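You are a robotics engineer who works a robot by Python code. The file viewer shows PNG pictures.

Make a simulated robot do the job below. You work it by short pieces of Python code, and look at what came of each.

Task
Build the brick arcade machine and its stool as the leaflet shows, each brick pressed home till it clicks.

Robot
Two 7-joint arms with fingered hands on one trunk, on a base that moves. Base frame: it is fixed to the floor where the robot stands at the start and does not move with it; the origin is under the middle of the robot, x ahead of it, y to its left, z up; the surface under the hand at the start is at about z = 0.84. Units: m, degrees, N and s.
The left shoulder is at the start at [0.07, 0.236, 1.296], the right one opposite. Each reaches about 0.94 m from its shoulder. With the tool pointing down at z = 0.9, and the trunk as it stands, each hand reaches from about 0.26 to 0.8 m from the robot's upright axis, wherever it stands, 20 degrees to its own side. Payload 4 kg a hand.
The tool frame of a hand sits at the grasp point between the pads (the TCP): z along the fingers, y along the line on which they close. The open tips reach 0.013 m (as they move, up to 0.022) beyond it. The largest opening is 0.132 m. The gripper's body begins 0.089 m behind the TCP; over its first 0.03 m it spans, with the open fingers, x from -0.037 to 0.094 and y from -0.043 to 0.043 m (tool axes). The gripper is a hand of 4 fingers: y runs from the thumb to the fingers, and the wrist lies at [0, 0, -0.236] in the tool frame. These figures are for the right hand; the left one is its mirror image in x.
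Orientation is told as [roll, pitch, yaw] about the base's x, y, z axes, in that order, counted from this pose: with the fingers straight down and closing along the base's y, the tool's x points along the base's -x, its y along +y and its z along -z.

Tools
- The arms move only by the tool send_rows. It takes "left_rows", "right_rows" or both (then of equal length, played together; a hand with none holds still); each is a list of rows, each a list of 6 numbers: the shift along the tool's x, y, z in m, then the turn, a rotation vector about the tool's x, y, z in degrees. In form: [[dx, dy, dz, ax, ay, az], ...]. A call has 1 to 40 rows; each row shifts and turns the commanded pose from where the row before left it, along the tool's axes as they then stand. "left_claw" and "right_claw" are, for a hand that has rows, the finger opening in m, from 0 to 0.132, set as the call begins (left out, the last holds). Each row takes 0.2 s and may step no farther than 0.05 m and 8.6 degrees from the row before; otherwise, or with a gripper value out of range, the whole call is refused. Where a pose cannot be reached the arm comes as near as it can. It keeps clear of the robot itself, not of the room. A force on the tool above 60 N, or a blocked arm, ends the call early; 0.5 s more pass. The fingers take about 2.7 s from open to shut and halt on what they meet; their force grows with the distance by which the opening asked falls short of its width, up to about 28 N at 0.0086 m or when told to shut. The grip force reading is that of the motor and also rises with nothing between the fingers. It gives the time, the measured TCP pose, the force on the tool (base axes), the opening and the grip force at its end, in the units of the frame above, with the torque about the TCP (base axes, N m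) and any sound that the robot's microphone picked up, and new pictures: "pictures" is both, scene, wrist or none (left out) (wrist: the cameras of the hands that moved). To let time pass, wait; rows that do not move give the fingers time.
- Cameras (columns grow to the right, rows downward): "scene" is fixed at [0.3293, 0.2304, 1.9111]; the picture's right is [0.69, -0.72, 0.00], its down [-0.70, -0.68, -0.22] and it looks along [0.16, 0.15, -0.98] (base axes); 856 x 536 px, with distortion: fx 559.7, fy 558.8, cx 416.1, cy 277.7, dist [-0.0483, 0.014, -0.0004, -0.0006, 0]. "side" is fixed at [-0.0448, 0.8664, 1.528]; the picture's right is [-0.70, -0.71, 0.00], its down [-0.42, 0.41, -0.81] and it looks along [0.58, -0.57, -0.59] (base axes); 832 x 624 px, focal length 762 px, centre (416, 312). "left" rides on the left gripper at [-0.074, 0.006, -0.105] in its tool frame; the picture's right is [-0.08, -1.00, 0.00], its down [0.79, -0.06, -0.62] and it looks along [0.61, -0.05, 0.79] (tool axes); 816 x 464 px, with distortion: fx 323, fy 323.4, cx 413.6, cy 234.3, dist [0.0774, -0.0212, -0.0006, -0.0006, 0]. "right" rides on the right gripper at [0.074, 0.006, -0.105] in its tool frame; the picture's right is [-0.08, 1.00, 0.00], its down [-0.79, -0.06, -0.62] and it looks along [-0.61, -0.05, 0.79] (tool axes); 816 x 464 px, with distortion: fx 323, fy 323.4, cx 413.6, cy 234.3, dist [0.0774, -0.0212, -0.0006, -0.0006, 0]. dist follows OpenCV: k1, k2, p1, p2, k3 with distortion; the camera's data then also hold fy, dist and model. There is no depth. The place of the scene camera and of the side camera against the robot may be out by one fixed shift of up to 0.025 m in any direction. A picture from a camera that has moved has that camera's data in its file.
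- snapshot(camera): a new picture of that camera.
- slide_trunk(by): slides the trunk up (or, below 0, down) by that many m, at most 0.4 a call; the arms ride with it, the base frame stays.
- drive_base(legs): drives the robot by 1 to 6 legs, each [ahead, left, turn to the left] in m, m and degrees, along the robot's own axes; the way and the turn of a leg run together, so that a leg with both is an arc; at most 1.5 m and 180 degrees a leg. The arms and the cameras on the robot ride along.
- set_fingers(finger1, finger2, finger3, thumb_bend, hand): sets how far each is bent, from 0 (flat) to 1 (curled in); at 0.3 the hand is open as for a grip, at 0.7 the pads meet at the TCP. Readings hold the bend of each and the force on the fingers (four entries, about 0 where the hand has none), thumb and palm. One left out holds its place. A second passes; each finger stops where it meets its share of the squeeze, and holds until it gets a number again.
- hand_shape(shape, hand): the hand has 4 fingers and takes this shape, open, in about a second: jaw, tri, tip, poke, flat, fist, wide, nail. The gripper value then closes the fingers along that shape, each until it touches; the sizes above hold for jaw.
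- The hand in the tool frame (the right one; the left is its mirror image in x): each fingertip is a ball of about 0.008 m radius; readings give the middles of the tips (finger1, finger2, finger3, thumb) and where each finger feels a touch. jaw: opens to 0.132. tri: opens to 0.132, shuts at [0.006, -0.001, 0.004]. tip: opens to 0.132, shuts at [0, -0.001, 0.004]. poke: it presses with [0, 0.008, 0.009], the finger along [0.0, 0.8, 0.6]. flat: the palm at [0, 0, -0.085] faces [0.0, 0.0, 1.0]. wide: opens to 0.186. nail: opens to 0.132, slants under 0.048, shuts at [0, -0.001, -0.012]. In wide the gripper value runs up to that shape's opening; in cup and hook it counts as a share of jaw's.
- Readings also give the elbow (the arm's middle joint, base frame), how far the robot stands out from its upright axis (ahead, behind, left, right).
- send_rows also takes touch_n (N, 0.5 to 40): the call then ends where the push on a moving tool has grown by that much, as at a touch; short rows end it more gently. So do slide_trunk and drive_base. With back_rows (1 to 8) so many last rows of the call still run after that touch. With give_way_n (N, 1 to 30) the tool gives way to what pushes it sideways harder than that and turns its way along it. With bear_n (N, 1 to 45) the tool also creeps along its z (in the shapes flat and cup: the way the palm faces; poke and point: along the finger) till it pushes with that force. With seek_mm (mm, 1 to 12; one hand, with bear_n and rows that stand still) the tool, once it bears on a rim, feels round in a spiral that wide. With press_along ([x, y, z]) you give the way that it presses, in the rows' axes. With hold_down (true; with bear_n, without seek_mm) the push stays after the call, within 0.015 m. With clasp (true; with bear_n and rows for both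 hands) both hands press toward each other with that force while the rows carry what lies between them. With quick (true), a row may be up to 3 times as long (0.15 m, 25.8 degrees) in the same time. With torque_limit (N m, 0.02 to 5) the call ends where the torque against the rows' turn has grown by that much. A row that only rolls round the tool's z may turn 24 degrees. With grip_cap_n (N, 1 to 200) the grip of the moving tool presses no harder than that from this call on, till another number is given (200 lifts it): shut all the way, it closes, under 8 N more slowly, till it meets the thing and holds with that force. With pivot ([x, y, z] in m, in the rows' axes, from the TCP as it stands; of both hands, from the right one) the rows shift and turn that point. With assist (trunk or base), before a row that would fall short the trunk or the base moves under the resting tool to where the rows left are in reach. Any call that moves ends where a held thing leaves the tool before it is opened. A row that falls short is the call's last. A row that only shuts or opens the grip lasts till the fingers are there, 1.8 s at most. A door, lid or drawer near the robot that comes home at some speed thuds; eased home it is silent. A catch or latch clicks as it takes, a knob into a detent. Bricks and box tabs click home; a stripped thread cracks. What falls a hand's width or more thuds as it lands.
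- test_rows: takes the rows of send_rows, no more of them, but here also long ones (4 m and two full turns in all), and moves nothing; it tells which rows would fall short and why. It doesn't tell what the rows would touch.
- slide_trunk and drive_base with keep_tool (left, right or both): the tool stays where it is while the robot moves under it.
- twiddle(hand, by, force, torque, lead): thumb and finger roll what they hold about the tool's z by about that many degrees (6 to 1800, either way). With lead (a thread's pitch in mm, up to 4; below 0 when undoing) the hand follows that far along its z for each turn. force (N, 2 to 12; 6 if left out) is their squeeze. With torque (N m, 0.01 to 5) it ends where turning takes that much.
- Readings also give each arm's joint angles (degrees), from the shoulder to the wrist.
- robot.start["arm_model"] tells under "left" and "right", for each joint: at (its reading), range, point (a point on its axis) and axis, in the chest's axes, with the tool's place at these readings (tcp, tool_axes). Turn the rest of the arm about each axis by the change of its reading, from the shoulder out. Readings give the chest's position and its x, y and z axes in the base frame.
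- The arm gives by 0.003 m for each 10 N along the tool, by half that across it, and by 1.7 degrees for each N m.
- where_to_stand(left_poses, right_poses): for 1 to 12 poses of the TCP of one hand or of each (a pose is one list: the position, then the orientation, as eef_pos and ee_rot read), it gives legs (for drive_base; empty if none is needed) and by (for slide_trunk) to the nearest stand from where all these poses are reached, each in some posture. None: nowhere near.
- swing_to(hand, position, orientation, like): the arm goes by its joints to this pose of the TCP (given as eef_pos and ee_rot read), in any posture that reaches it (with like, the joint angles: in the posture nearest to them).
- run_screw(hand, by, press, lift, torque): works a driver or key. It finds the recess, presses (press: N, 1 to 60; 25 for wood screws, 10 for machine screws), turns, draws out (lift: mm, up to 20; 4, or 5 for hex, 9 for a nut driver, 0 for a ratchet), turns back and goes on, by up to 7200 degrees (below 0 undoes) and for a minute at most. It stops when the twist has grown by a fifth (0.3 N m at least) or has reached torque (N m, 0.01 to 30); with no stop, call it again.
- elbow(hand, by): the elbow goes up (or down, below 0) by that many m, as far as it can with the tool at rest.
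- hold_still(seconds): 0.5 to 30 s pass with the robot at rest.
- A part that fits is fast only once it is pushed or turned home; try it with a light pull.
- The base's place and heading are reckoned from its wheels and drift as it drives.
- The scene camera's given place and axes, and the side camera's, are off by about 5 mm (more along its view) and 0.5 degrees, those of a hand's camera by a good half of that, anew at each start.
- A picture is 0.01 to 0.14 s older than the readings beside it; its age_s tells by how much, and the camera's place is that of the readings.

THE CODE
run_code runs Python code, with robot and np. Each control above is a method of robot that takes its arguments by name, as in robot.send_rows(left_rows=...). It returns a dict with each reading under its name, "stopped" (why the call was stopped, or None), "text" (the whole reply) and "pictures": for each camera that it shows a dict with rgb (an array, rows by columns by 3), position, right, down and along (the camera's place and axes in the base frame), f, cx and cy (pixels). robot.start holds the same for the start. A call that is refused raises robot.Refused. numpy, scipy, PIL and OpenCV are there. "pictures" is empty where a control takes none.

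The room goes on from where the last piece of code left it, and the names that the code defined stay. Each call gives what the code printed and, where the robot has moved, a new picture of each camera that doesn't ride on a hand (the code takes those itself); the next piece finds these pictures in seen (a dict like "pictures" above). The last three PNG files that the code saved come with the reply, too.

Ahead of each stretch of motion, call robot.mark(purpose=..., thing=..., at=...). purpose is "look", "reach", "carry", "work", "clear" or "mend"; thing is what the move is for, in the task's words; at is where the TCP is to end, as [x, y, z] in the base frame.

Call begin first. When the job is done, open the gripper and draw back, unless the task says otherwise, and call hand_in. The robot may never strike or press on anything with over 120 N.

Request:
begin()

```text
The code runs in /workdir/runs/start0.
time: 0.0
left_eef_pos: [0.3284, 0.4533, 1.1688]
left_ee_rot: [-0.1, 0.1, 0.0]
left_ft_force: [-0.1, 0.1, -0.1]
left_torque: [0.0, -0.02, -0.02]
left_gripper_width: 0.1318
left_grip_force: 0.0
left_shape: jaw
left_bend: [0.3, 0.3, 0.3, 0.3]
left_finger forces: [0.0, 0.0, 0.0, 0.0, 0.0, 0.1]
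left_fingertips: [[-0.0225, 0.0743, 0.0051], [-0.0003, 0.074, 0.0054], [0.0235, 0.0738, 0.0046], [-0.0005, -0.0757, 0.0038]]
left_joint angles: [16.2, 133.7, -10.2, 128.2, -68.3, 37.9, -144.7]
left_elbow: [0.0348, 0.4896, 1.5308]
right_eef_pos: [0.4087, 0.041, 1.1305]
right_ee_rot: [-0.1, 0.1, 0.1]
right_ft_force: [0.1, -0.4, 0.2]
right_torque: [0.02, 0.03, 0.0]
right_gripper_width: 0.1319
right_grip_force: 0.1
right_shape: jaw
right_bend: [0.3, 0.3, 0.3, 0.3]
right_finger forces: [0.0, 0.1, 0.0, 0.1, 0.1, 0.0]
right_fingertips: [[0.0235, 0.0743, 0.0049], [0.0002, 0.0741, 0.0047], [-0.0231, 0.0737, 0.0056], [0.0002, -0.0751, 0.0041]]
right_joint angles: [130.7, 5.9, -106.5, 109.5, -64.4, 34.0, 105.5]
right_elbow: [0.3393, -0.2389, 1.5142]
trunk travel left (down, up): [-0.775, 0.165]
robot x, y, heading: [0.0007, 0.0011, -0.2]
stands out: [0.459, 0.288, 0.575, 0.31]
chest position: [0.0028, 0.0017, 1.296]
chest axes: [[1.0, 0.0, -0.0024], [0.0, 1.0, -0.0017], [0.0024, 0.0017, 1.0]]
at 0 s; pictures: scene, side
```

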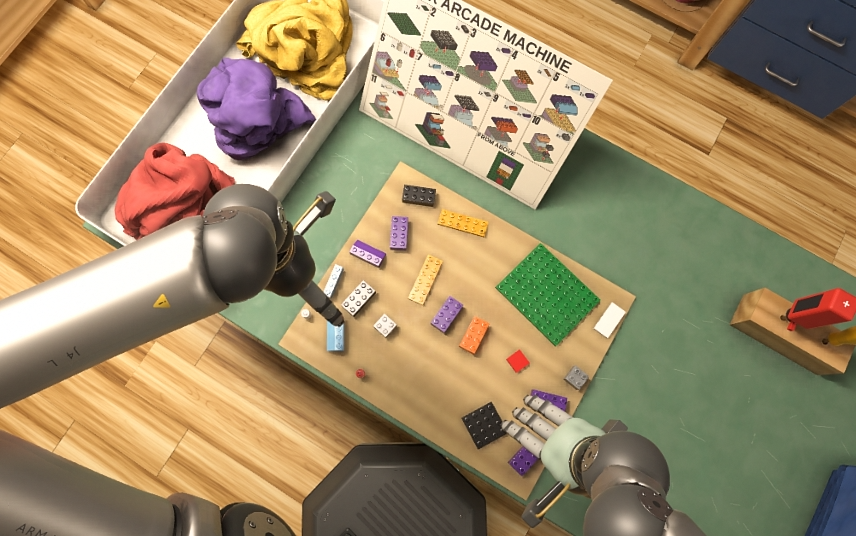

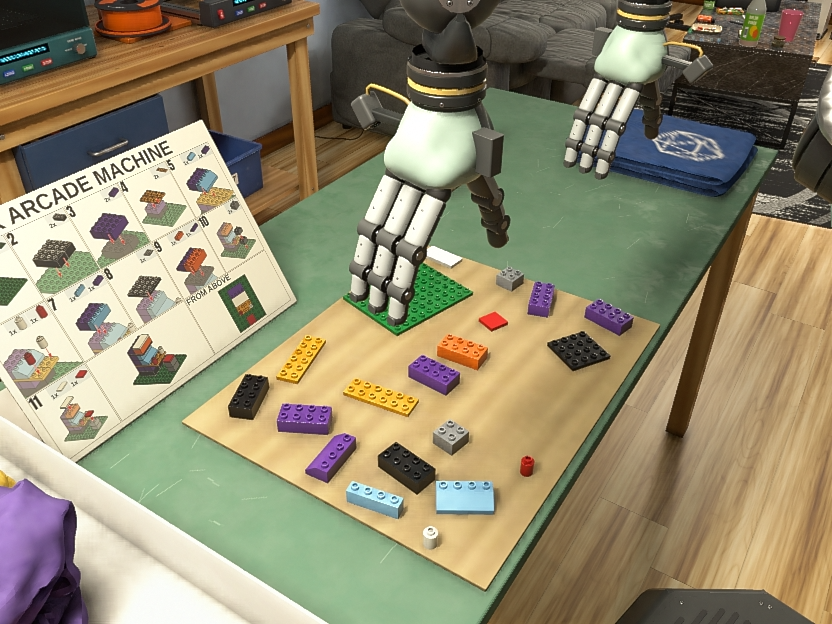

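```python
import numpy as np, cv2, os, json
from PIL import Image
print(os.getcwd())
print({k:(v if k not in('pictures','text') else '...') for k,v in robot.start.items()})
P={}
for c in ['scene','side','left','right']:
    r=robot.snapshot(camera=c)
    P[c]=r['pictures'][c]
    print(c,{k:v for k,v in P[c].items() if k!='rgb'})
    Image.fromarray(P[c]['rgb']).save(f's0_{c}.png')
```

```text
/workdir/runs/start0
{'stopped': None, 'text': '...', 'time': 0.0, 'left_eef_pos': [0.3284, 0.4533, 1.1688], 'left_ee_rot': [-0.1, 0.1, 0.0], 'left_ft_force': [-0.1, 0.1, -0.1], 'left_torque': [0.0, -0.02, -0.02], 'left_gripper_width': 0.1318, 'left_grip_force': 0.0, 'left_shape': 'jaw', 'left_bend': [0.3, 0.3, 0.3, 0.3], 'left_finger forces': [0.0, 0.0, 0.0, 0.0, 0.0, 0.1], 'left_fingertips': [[-0.0225, 0.0743, 0.0051], [-0.0003, 0.074, 0.0054], [0.0235, 0.0738, 0.0046], [-0.0005, -0.0757, 0.0038]], 'left_joint angles': [16.2, 133.7, -10.2, 128.2, -68.3, 37.9, -144.7], 'left_elbow': [0.0348, 0.4896, 1.5308], 'right_eef_pos': [0.4087, 0.041, 1.1305], 'right_ee_rot': [-0.1, 0.1, 0.1], 'right_ft_force': [0.1, -0.4, 0.2], 'right_torque': [0.02, 0.03, 0.0], 'right_gripper_width': 0.1319, 'right_grip_force': 0.1, 'right_shape': 'jaw', 'right_bend': [0.3, 0.3, 0.3, 0.3], 'right_finger forces': [0.0, 0.1, 0.0, 0.1, 0.1, 0.0], 'right_fingertips': [[0.0235, 0.0743, 0.0049], [0.0002, 0.0741, 0.0047], [-0.0231, 0.0737, 0.0056], [0.0002, -0.0751, 0.0041]], 'right_joint angles': [130.7, 5.9, -106.5, 109.5, -64.4, 34.0, 105.5], 'right_elbow': [0.3393, -0.2389, 1.5142], 'trunk travel left (down, up)': [-0.775, 0.165], 'robot x, y, heading': [0.0007, 0.0011, -0.2], 'stands out': [0.459, 0.288, 0.575, 0.31], 'chest position': [0.0028, 0.0017, 1.296], 'chest axes': [[1.0, 0.0, -0.0024], [0.0, 1.0,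 -0.0017], [0.0024, 0.0017, 1.0]], 'pictures': '...', 'arm_model': {'left': {'at': [16.21, 133.72, -10.23, 128.2, -68.27, 37.89, -144.72], 'range': [[-66.0, 170.0], [-23.0, 147.0], [-147.0, 147.0], [2.0, 144.0], [-84.0, 84.0], [-115.0, 115.0], [-172.0, 172.0]], 'point': [[0.0669, 0.16, 0.0007], [0.0669, 0.2333, 0.0008], [0.0467, 0.3085, 0.0701], [0.0302, 0.4878, 0.2365], [0.294, 0.4099, 0.1747], [0.322, 0.4494, 0.1129], [0.3222, 0.4495, 0.0579]], 'axis': [[0.0, -1.0, -0.0017], [0.9596, -0.0005, 0.2814], [0.1945, -0.7216, -0.6644], [0.0298, 0.6814, -0.7313], [-0.4534, -0.6428, -0.6174], [-0.8164, 0.5774, -0.0016], [-0.0037, -0.0025, 1.0]], 'slides': [False, False, False, False, False, False, False], 'tcp': [0.3229, 0.45, -0.1234], 'tool_axes': [[-1.0, -0.0001, -0.0037], [-0.0001, 1.0, 0.0025], [0.0037, 0.0025, -1.0]]}, 'right': {'at': [130.66, 5.89, -106.47, 109.48, -64.38, 34.02, 105.47], 'range': [[-66.0, 170.0], [-23.0, 147.0], [-147.0, 147.0], [2.0, 144.0], [-84.0, 84.0], [-115.0, 115.0], [-172.0, 172.0]], 'point': [[0.0669, -0.1645, 0.0002], [0.0669, -0.2377, 0.0], [0.1454, -0.2486, 0.0677], [0.3367, -0.2438, 0.221], [0.3599, 0.0248, 0.1388], [0.4025, 0.0366, 0.0739], [0.4027, 0.0367, 0.0189]], 'axis': [[0.0, -1.0, -0.0017], [0.6533, 0.0013, -0.7571], [0.7531, -0.1038, 0.6497], [-0.6045, 0.2807, 0.7455], [0.7966, 0.2203, 0.563], [-0.267, 0.9637, 0.0007], [0.0039, 0.0017, -1.0]], 'slides': [False, False, False, False, False, False, False], 'tcp': [0.4034, 0.0371, -0.1625], 'tool_axes': [[-1.0, -0.0003, -0.0039], [-0.0003, 1.0, 0.0017], [0.0039, 0.0017, -1.0]]}}}
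scene {'position': array([0.3293, 0.2304, 1.9111]), 'right': array([ 0.6949, -0.7191,  0.    ]), 'down': array([-0.7012, -0.6776, -0.2216]), 'along': array([ 0.1594,  0.154 , -0.9751]), 'f': 559.7, 'cx': 416.1, 'cy': 277.7, 'fy': 558.8, 'dist': array([-0.0483,  0.014 , -0.0004, -0.0006,  0.    ]), 'model': 'radial', 'age_s': 0.064}
side {'position': array([-0.0448,  0.8664,  1.528 ]), 'right': array([-0.7008, -0.7134,  0.    ]), 'down': array([-0.4183,  0.4109, -0.81  ]), 'along': array([ 0.5779, -0.5677, -0.5864]), 'f': 762.2, 'cx': 416.0, 'cy': 312.0, 'age_s': 0.092}
left {'position': array([0.4029, 0.4595, 1.2746]), 'right': array([ 0.0767, -0.9971,  0.0012]), 'down': array([-0.7843, -0.0596,  0.6175]), 'along': array([-0.6156, -0.0483, -0.7866]), 'f': 323.0, 'cx': 413.6, 'cy': 234.3, 'fy': 323.4, 'dist': array([ 0.0774, -0.0212, -0.0006, -0.0006,  0.    ]), 'model': 'radial', 'age_s': 0.044}
right {'position': array([0.335 , 0.0465, 1.2362]), 'right': array([ 7.75e-02,  9.97e-01, -3.00e-04]), 'down': array([ 0.7849, -0.0608,  0.6166]), 'along': array([ 0.6147, -0.0479, -0.7873]), 'f': 323.0, 'cx': 413.6, 'cy': 234.3, 'fy': 323.4, 'dist': array([ 0.0774, -0.0212, -0.0006, -0.0006,  0.    ]), 'model': 'radial', 'age_s': 0.023}
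at 0 s; pictures: s0_side.png, s0_left.png, s0_right.png
```

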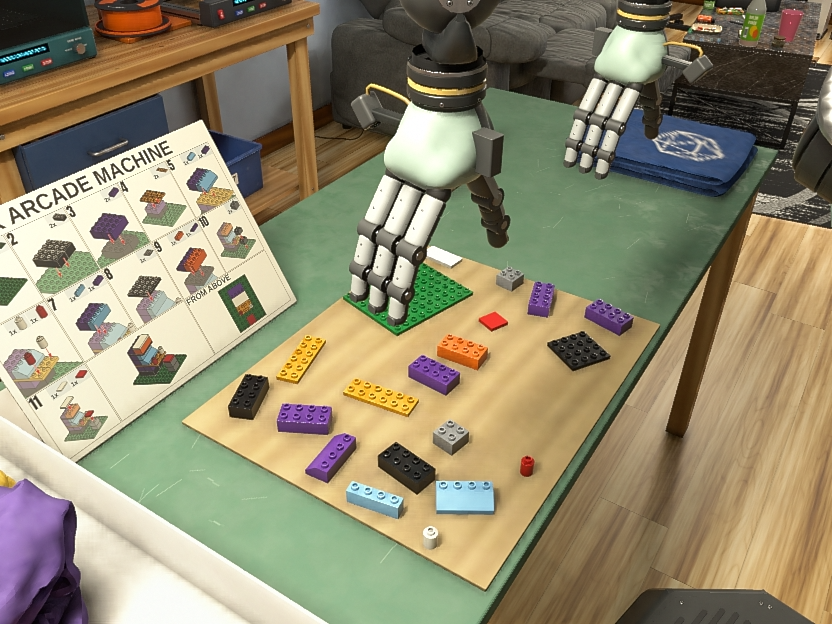

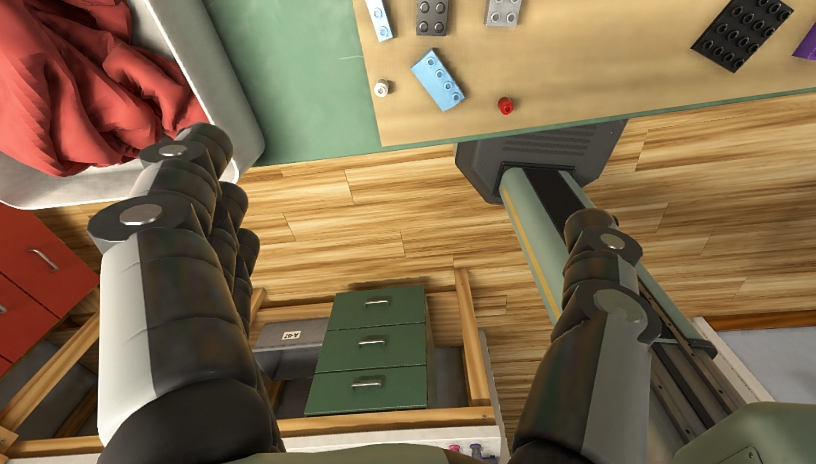

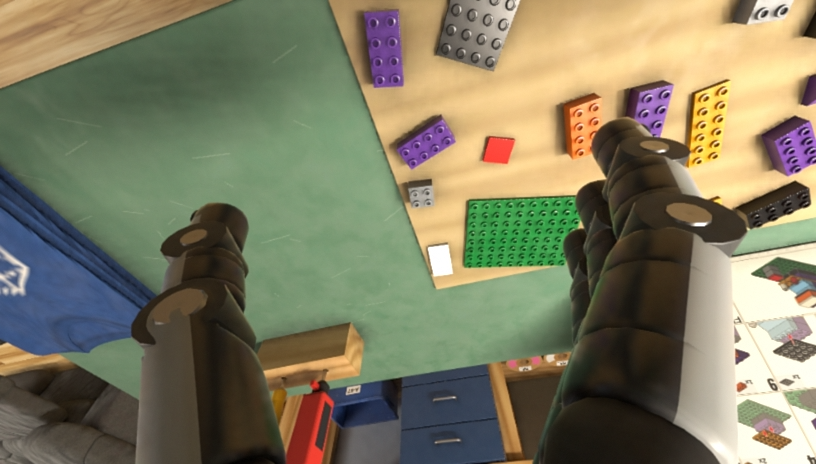

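```python
def avg(cam,n=8):
    ims=[]
    for i in range(n):
        p=robot.snapshot(camera=cam)['pictures'][cam]
        ims.append(p['rgb'].astype(np.float32))
    p=dict(p); p['rgb']=np.clip(np.mean(ims,0)+.5,0,255).astype(np.uint8)
    return p
S0=avg('scene'); D0=avg('side')
def crop(p,x0,y0,x1,y1,s,name):
    im=p['rgb'] if isinstance(p,dict) else p
    c=cv2.resize(im[y0:y1,x0:x1],None,fx=s,fy=s,interpolation=cv2.INTER_CUBIC)
    Image.fromarray(c).save(name)
crop(S0,350,0,620,215,5,'a.png')
crop(D0,0,110,310,470,4,'b.png')
crop(S0,270,150,650,510,3.5,'c.png')
```

```text
at 0 s; pictures: a.png, b.png, c.png
```

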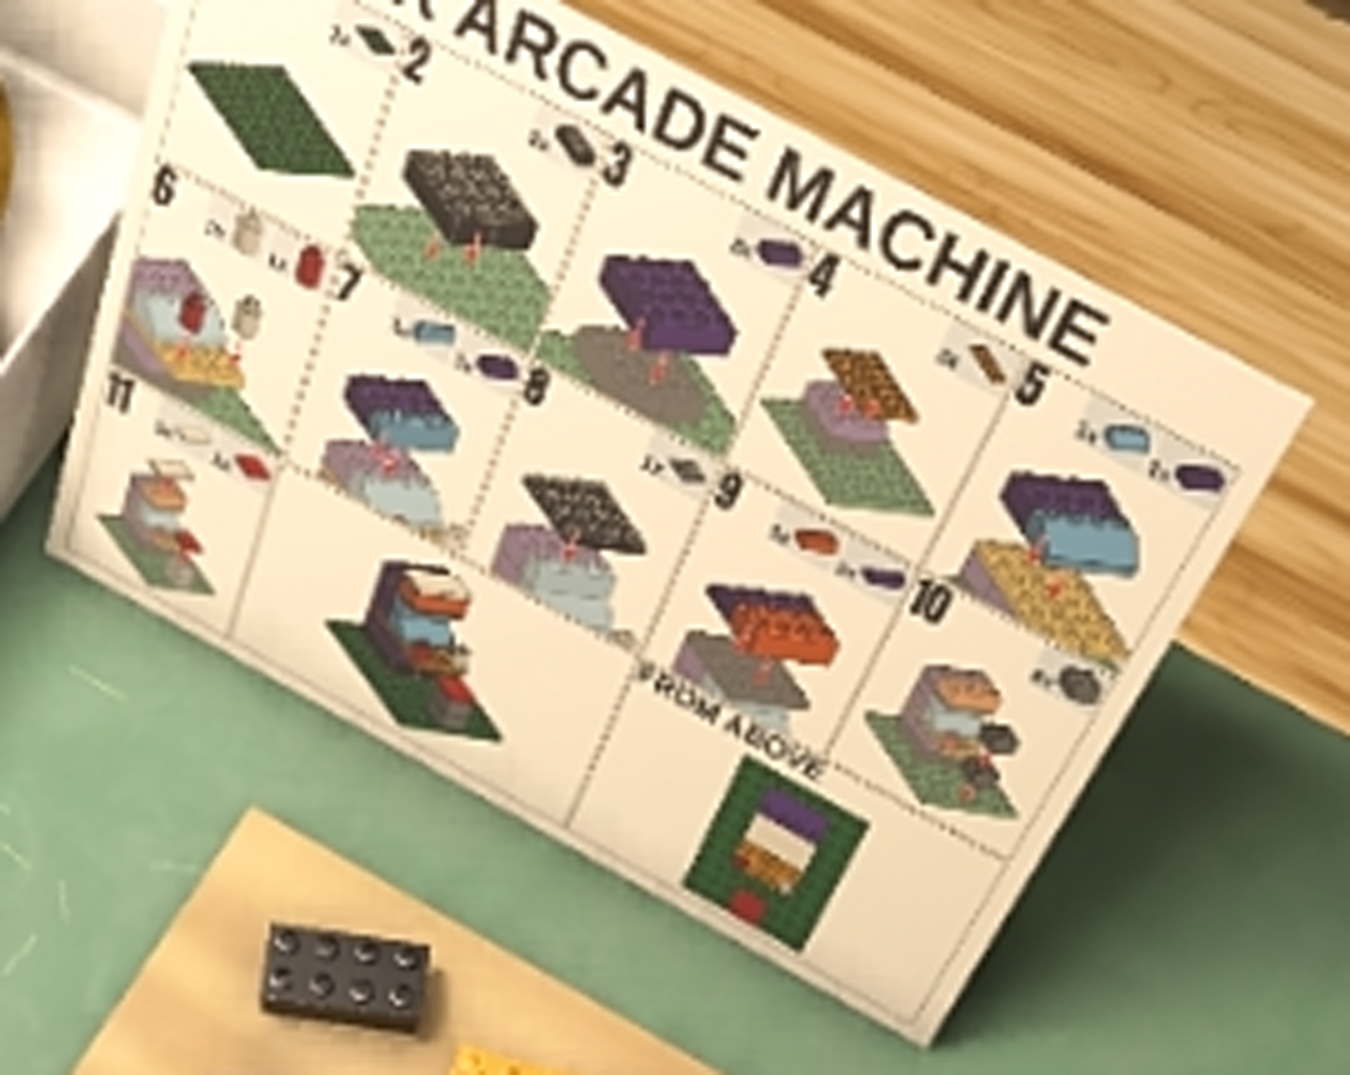

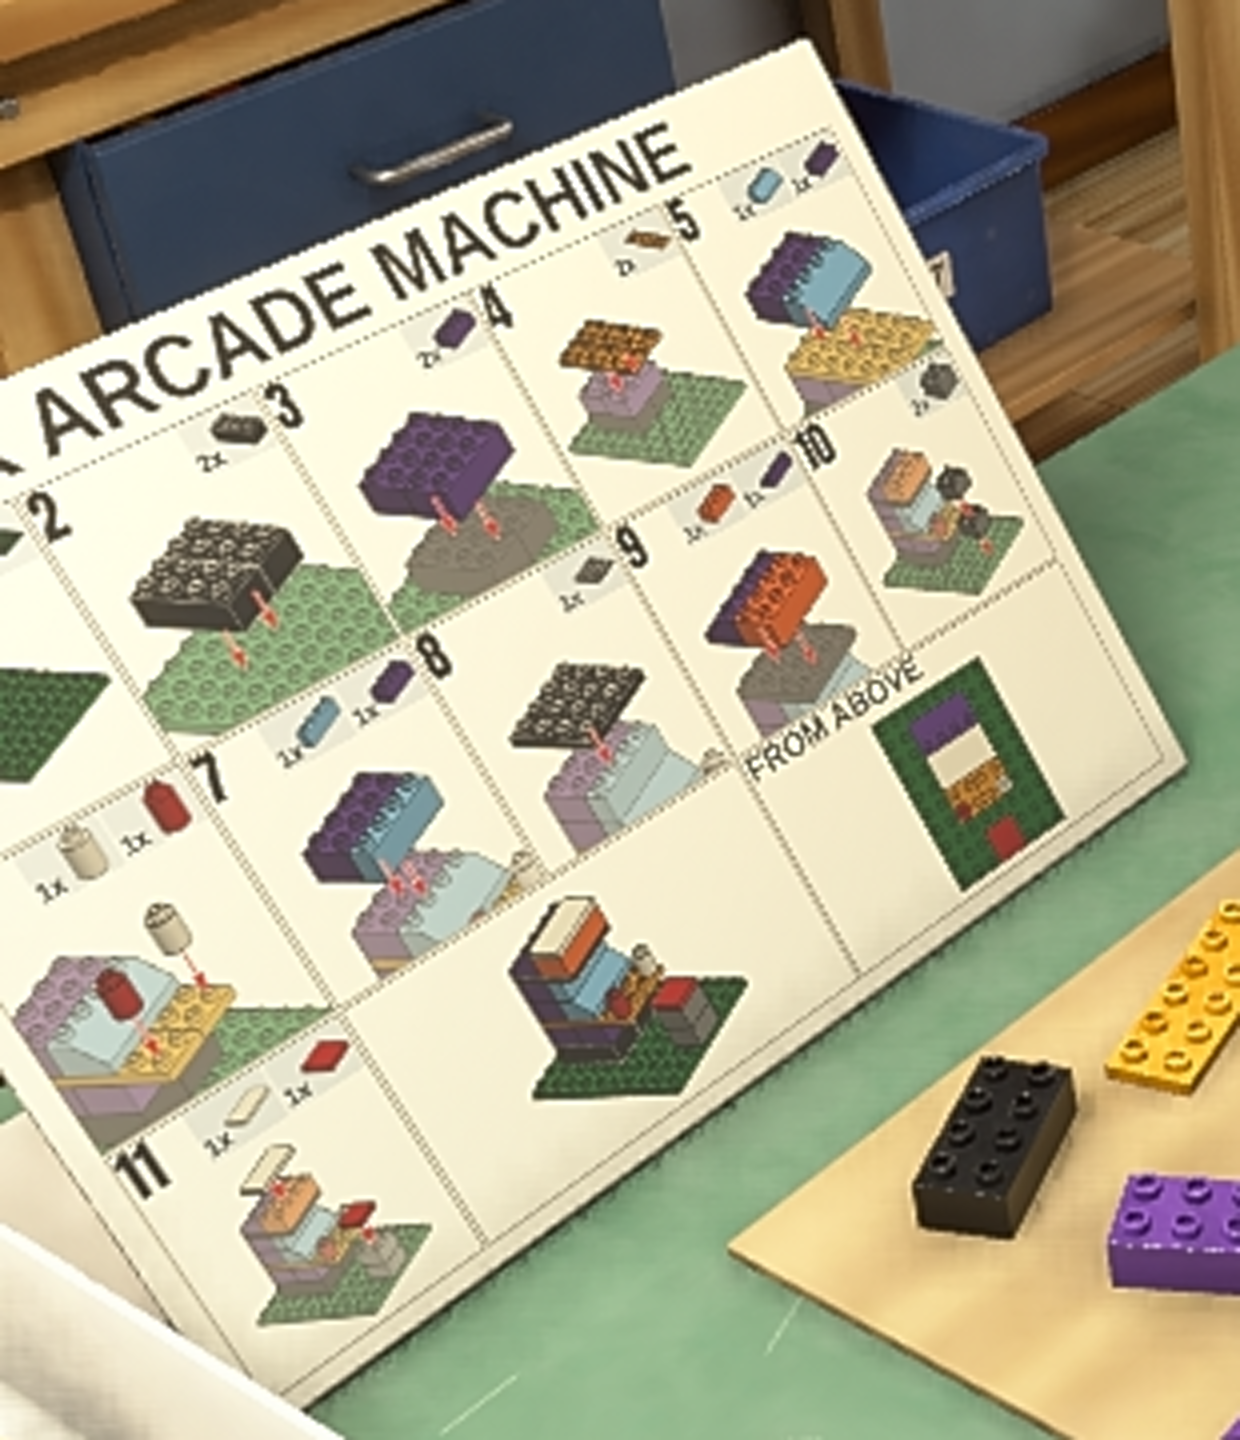

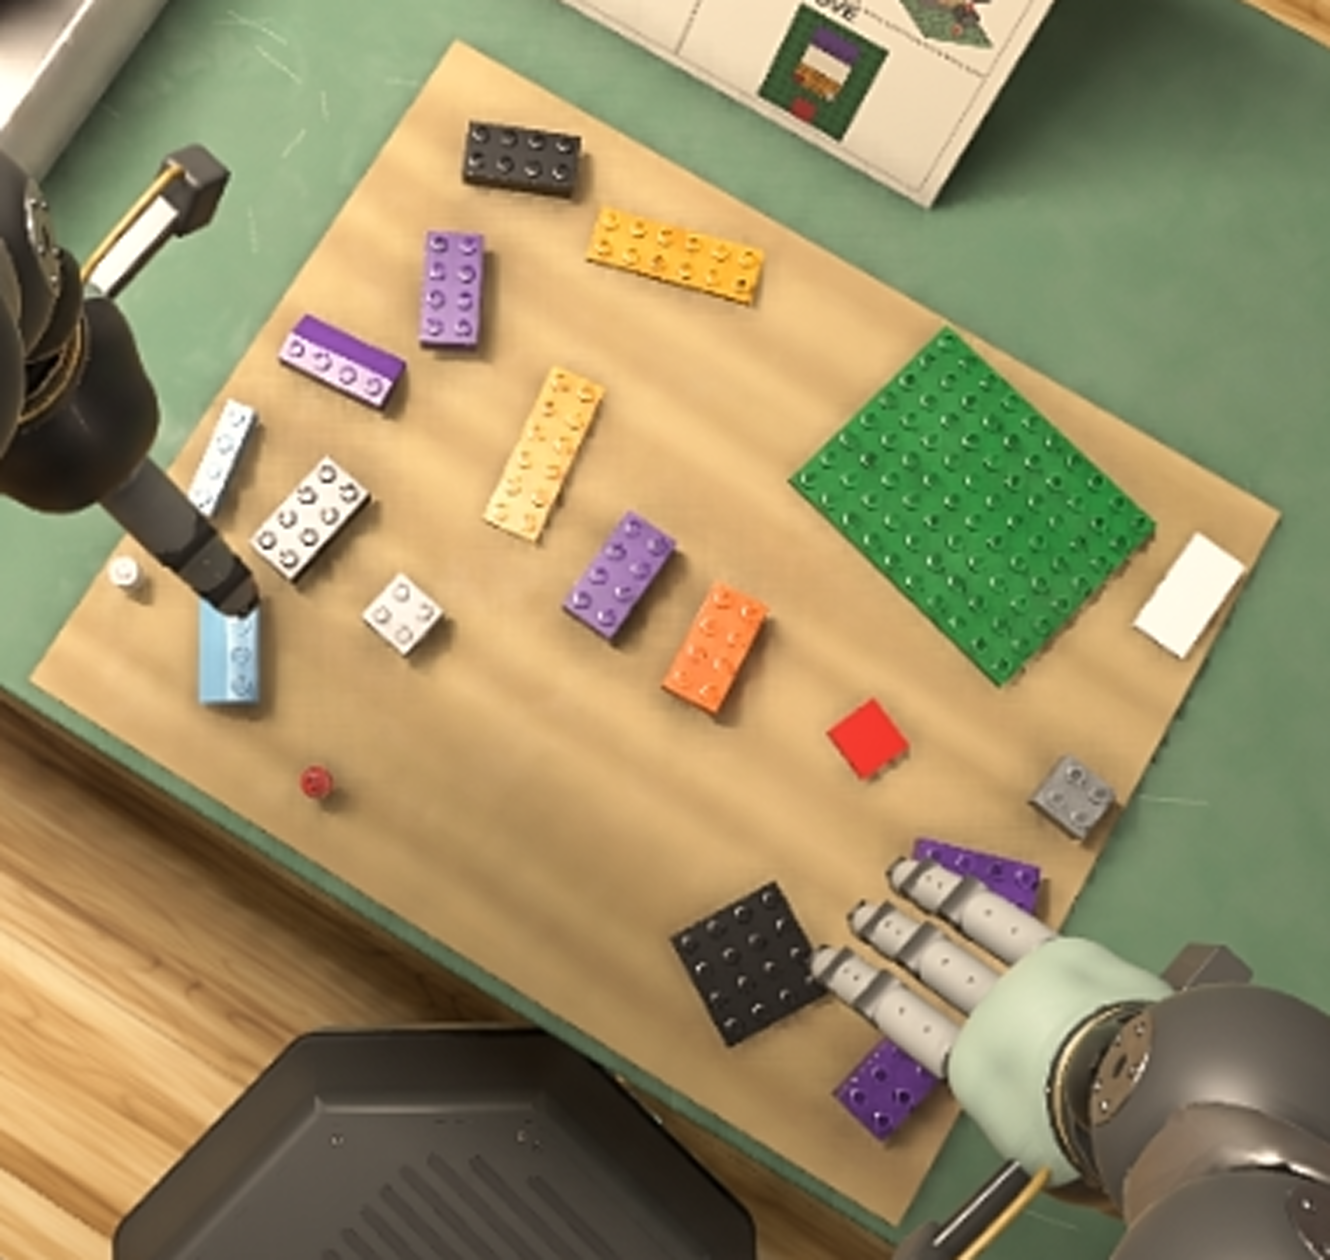

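```python
def Rc(p): return np.array([p['right'],p['down'],p['along']],float)
def K(p): return np.array([[p['f'],0,p['cx']],[0,p.get('fy',p['f']),p['cy']],[0,0,1.]])
def dist(p): return np.array(p.get('dist',np.zeros(5)),float)
def proj(p,X):
    X=np.asarray(X,float); sh=X.shape[:-1]
    c=(X.reshape(-1,3)-p['position'])@Rc(p).T
    x=c[:,0]/c[:,2]; y=c[:,1]/c[:,2]
    k1,k2,p1,p2,k3=dist(p); r2=x*x+y*y
    f=1+k1*r2+k2*r2*r2+k3*r2**3
    xd=x*f+2*p1*x*y+p2*(r2+2*x*x); yd=y*f+p1*(r2+2*y*y)+2*p2*x*y
    return np.stack([p['f']*xd+p['cx'],p.get('fy',p['f'])*yd+p['cy']],-1).reshape(*sh,2)
def ray(p,uv):
    uv=np.asarray(uv,float).reshape(-1,1,2)
    n=cv2.undistortPointsIter(uv,K(p),dist(p),None,None,(3,50,1e-10)).reshape(-1,2)
    d=np.c_[n,np.ones(len(n))]@Rc(p)
    return d/np.linalg.norm(d,axis=1,keepdims=True)
def onz(p,uv,z):
    d=ray(p,uv); t=(z-p['position'][2])/d[:,2]
    return p['position']+d*t[:,None]
def tri(obs):
    A=np.zeros((3,3));b=np.zeros(3)
    for p,uv in obs:
        d=ray(p,uv)[0]; M=np.eye(3)-np.outer(d,d); A+=M; b+=M@p['position']
    X=np.linalg.solve(A,b)
    return X,[np.round(proj(p,X)-np.array(uv),1) for p,uv in obs]
def ortho(p,z,x0,x1,y0,y1,res=0.0005):
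    # picture up = +x, picture right = -y
    xs=np.arange(x1,x0,-res); ys=np.arange(y1,y0,-res)
    G=np.stack(np.broadcast_arrays(xs[:,None],ys[None,:],np.array(z)),-1)
    uv=proj(p,G).astype(np.float32)
    return cv2.remap(p['rgb'],uv[...,0],uv[...,1],cv2.INTER_CUBIC)
# board corners
for a,b in [((400.5,161.5),(182.5,422.5)),((278.7,344.3),(487,588.5)),((525.5,499.5),(658,322)),]:
    print(tri([(S0,a),(D0,b)]))
# leaflet corners
for a,b in [((612,80),(201.5,120)),((536,209),(297,301))]:
    print('leaf',tri([(S0,a),(D0,b)]))
for a,b in [((496,287),(398,334)),((599.5,299.5),(414,250)),((555.5,346),(472,293)),((540.5,243),(344,297))]:
    print('base',tri([(S0,a),(D0,b)]))
```

```text
(array([0.65496347, 0.58919207, 0.85469585]), [array([ 0. , -0.2]), array([0.3, 0.1])])
(array([0.2297635 , 0.49482982, 0.85512657]), [array([ 0.2, -0.8]), array([1.5, 0.3])])
(array([ 0.34756228, -0.0259867 ,  0.85404061]), [array([ 0.4, -1.8]), array([2.3, 0.2])])
leaf (array([0.91300811, 0.35579064, 1.11298761]), [array([-0. ,  0.8]), array([-0.8, -0.4])])
leaf (array([0.77062642, 0.32298704, 0.85229256]), [array([0. , 0.1]), array([-0.1, -0.1])])
base (array([0.59545404, 0.27352141, 0.85736645]), [array([ 0. , -0.1]), array([0.2, 0. ])])
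base (array([0.71236237, 0.11904672, 0.88068366]), [array([ 0.3, -3.2]), array([3.6, 0.9])])
base (array([0.59127774, 0.11658815, 0.85520756]), [array([ 0.2, -1. ]), array([1.2, 0.3])])
base (array([0.72119095, 0.26960486, 0.85829087]), [array([0. , 0.1]), array([-0.1, -0. ])])
at 0 s; pictures: none, as the robot has not moved
```

```python
def undist(p,uv):
    uv=np.asarray(uv,float).reshape(-1,1,2)
    return cv2.undistortPointsIter(uv,K(p),dist(p),None,None,(3,50,1e-10)).reshape(-1,2)
TR=np.array([0.91300811, 0.35579064, 1.11298761]); BR=np.array([0.77062642, 0.32298704, 0.85229256])
BL=onz(S0,[(359.5,110)],0.8523)[0]; print(BL, np.linalg.norm(BL-BR), np.linalg.norm(TR-BR), (BL-BR)@(TR-BR))
def leafimg(p,u0,u1,v0,v1,res):
    ex=(BR-BL); W=np.linalg.norm(ex); ex/=W
    ey=(BR-TR); H=np.linalg.norm(ey); ey/=H
    O=BL-ey*H
    us=np.arange(u0,u1,res); vs=np.arange(v0,v1,res)
    G=O+us[None,:,None]*ex+vs[:,None,None]*ey
    uv=proj(p,G).astype(np.float32)
    return cv2.remap(p['rgb'],uv[...,0],uv[...,1],cv2.INTER_LANCZOS4)
Image.fromarray(leafimg(S0,0,0.42,0,0.30,0.00028)).save('a.png')
Image.fromarray(leafimg(D0,0,0.42,0,0.30,0.00028)).save('b.png')
```

```text
[0.67922882 0.73305778 0.8523    ] 0.420132752765381 0.29884867561145156 0.00044039071706960896
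at 0 s; pictures: a.png, b.png
```

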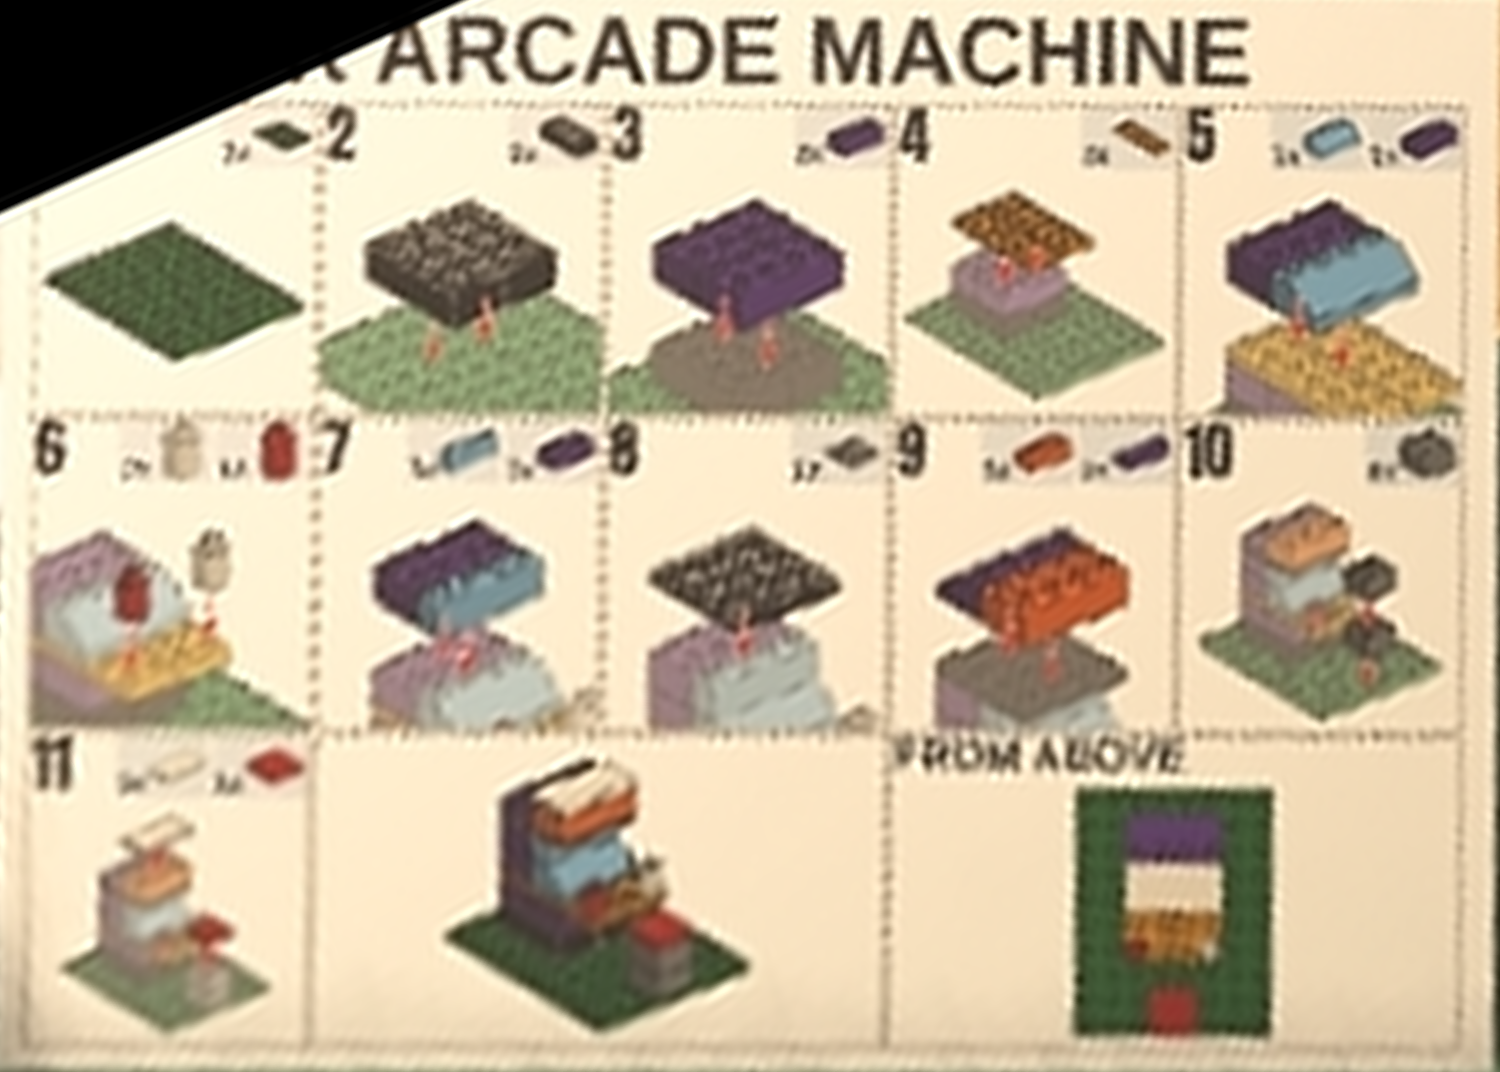

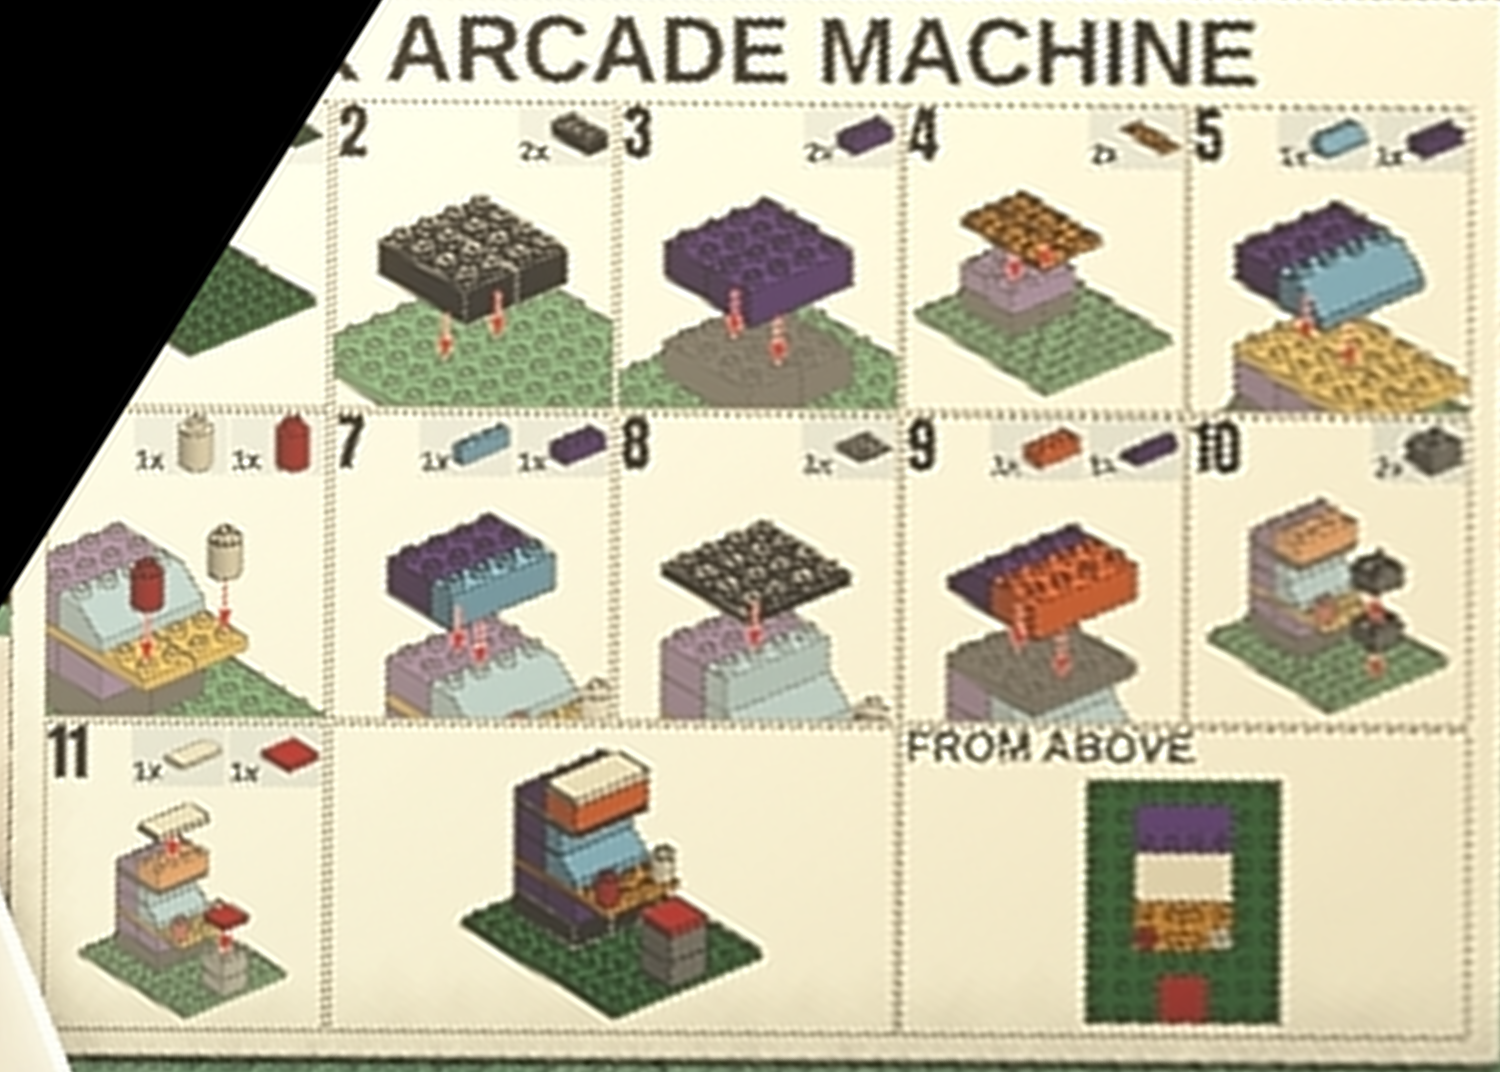

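```python
r=0.00028
Image.fromarray(leafimg(D0,330*r,1180*r,100*r,420*r,0.00014)).save('a.png')
Image.fromarray(leafimg(D0,40*r,900*r,410*r,730*r,0.00014)).save('b.png')
Image.fromarray(leafimg(D0,900*r,1480*r,410*r,1040*r,0.00014)).save('c.png')
```

```text
at 0 s; pictures: a.png, b.png, c.png
```

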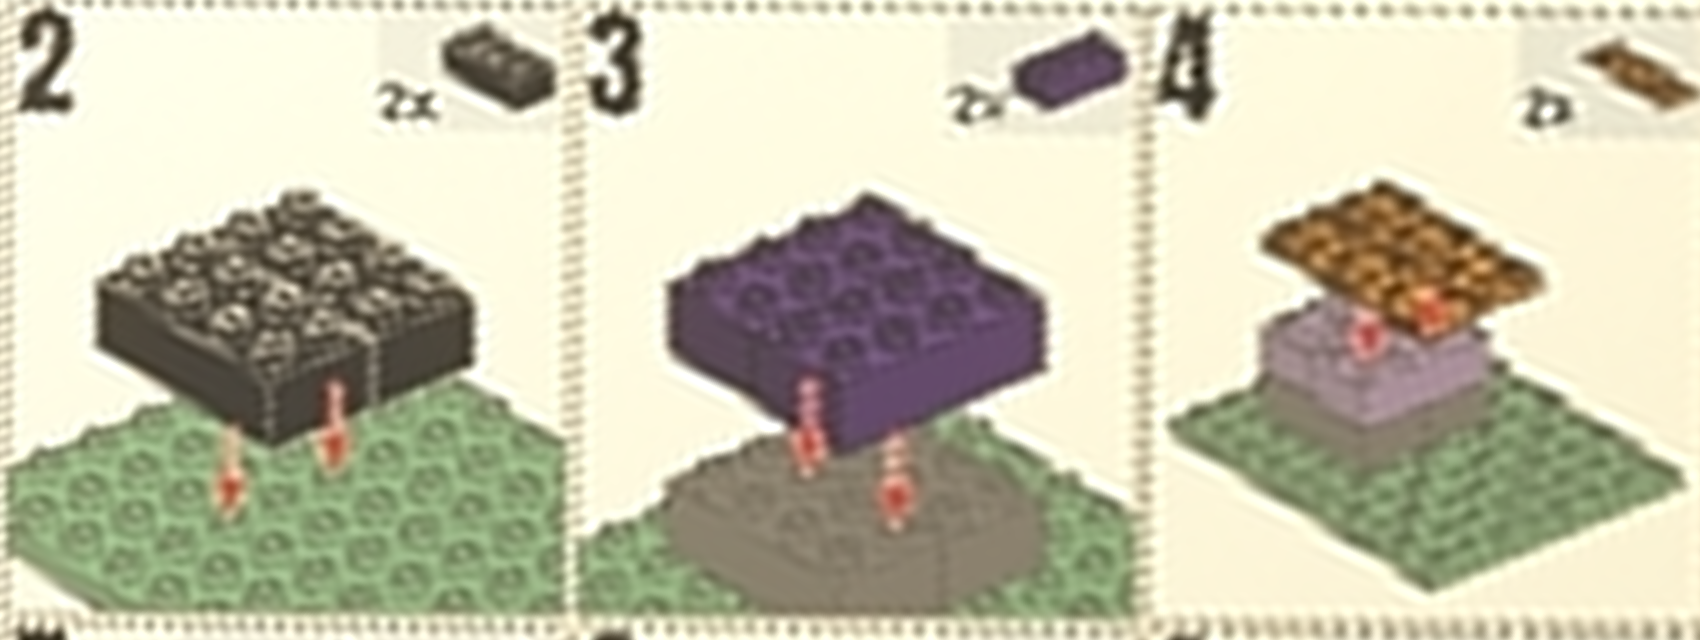

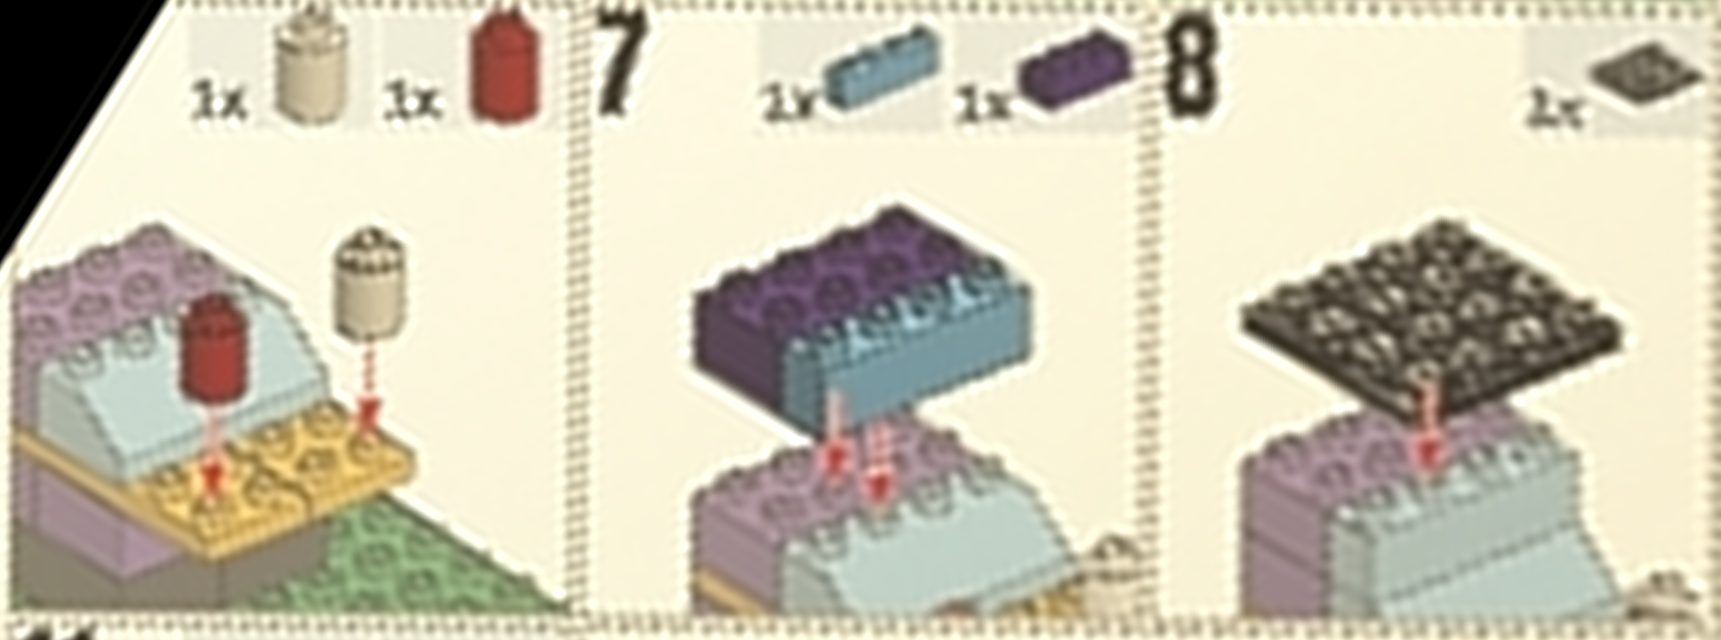

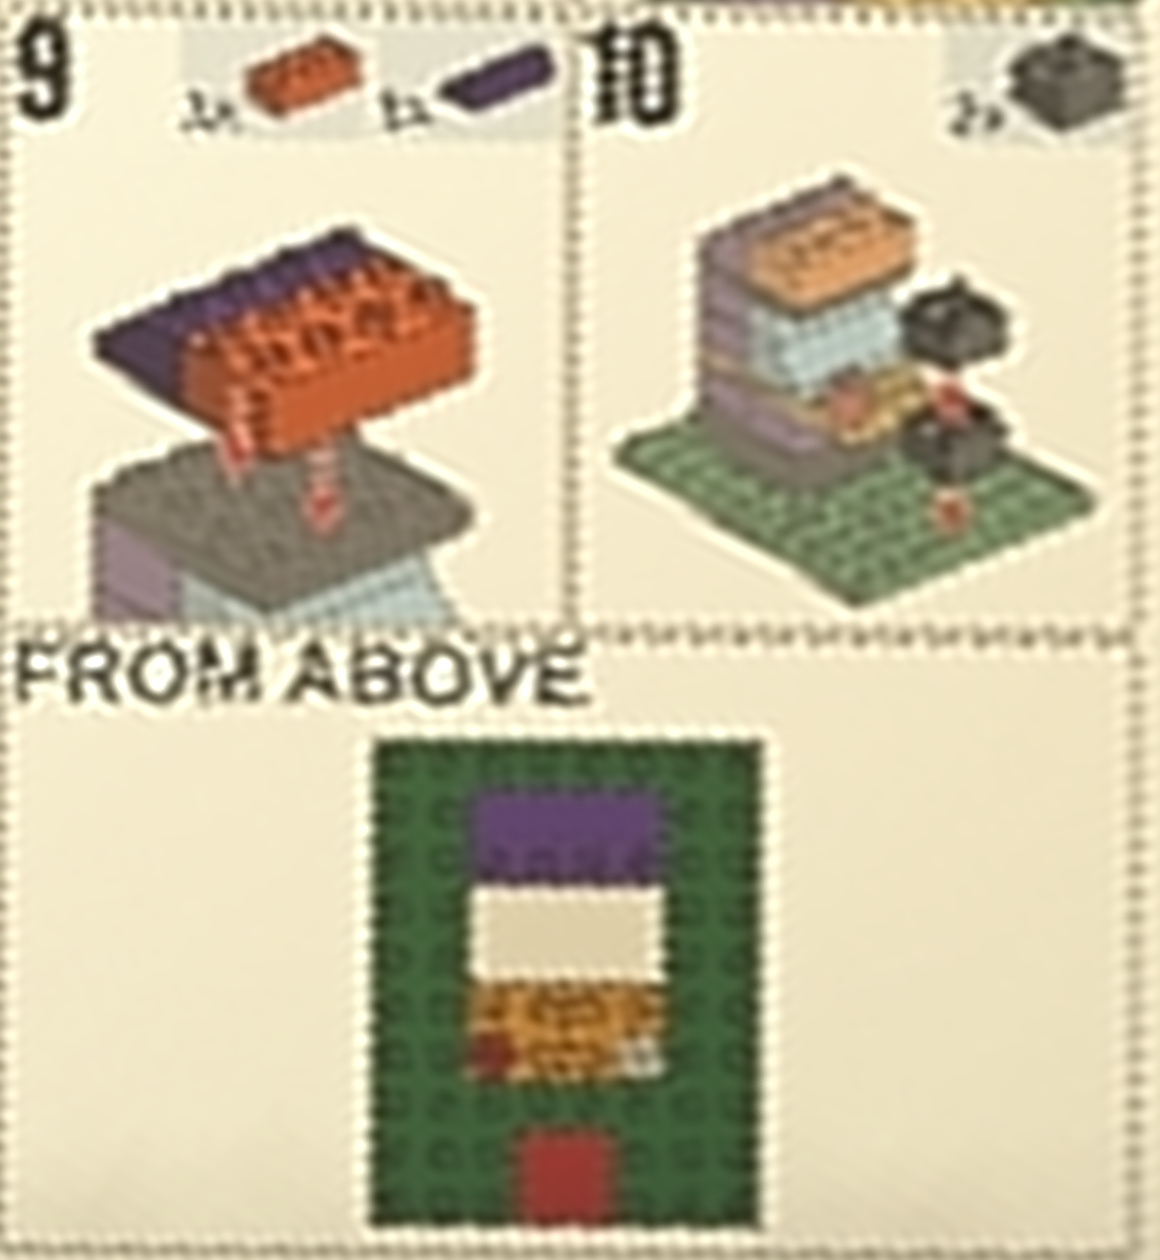

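```python
L0=avg('left',4); R0=avg('right',4)
def grid(im,x0,x1,y0,y1,res,step=0.05):
    im=im.copy()
    for x in np.arange(np.ceil(x0/step)*step,x1,step):
        r_=int(round((x1-x)/res)); cv2.line(im,(0,r_),(im.shape[1],r_),(0,255,255),1); cv2.putText(im,f'{x:.2f}',(2,r_-2),0,0.5,(0,0,255),1)
    for y in np.arange(np.ceil(y0/step)*step,y1,step):
        c_=int(round((y1-y)/res)); cv2.line(im,(c_,0),(c_,im.shape[0]),(0,255,255),1); cv2.putText(im,f'{y:.2f}',(c_+2,14),0,0.5,(0,0,255),1)
    return im
B=(0.2,0.8,-0.06,0.62)
Image.fromarray(grid(ortho(S0,0.8545+0.019,*B),*B,0.0005)).save('a.png')
Image.fromarray(grid(ortho(D0,0.8545+0.019,*B),*B,0.0005)).save('b.png')
crop(R0,340,0,816,300,3.2,'c.png')
print(tri([(S0,(635,297.5)),(R0,(436.5,288.5))]))
print(tri([(S0,(278.7,344.3)),(L0,(382.5,146))]), tri([(D0,(487,588.5)),(L0,(382.5,146))]))
```

```text
(array([0.77988507, 0.0574886 , 0.8293517 ]), [array([1.9, 0.8]), array([ 2. , -0.9])])
(array([0.2313734 , 0.48705572, 0.87762832]), [array([0.8, 0.2]), array([-1. ,  0.6])]) (array([0.22729987, 0.49160276, 0.8572848 ]), [array([ 5.6, -1.5]), array([-3.3, -3. ])])
at 0 s; pictures: a.png, b.png, c.png
```

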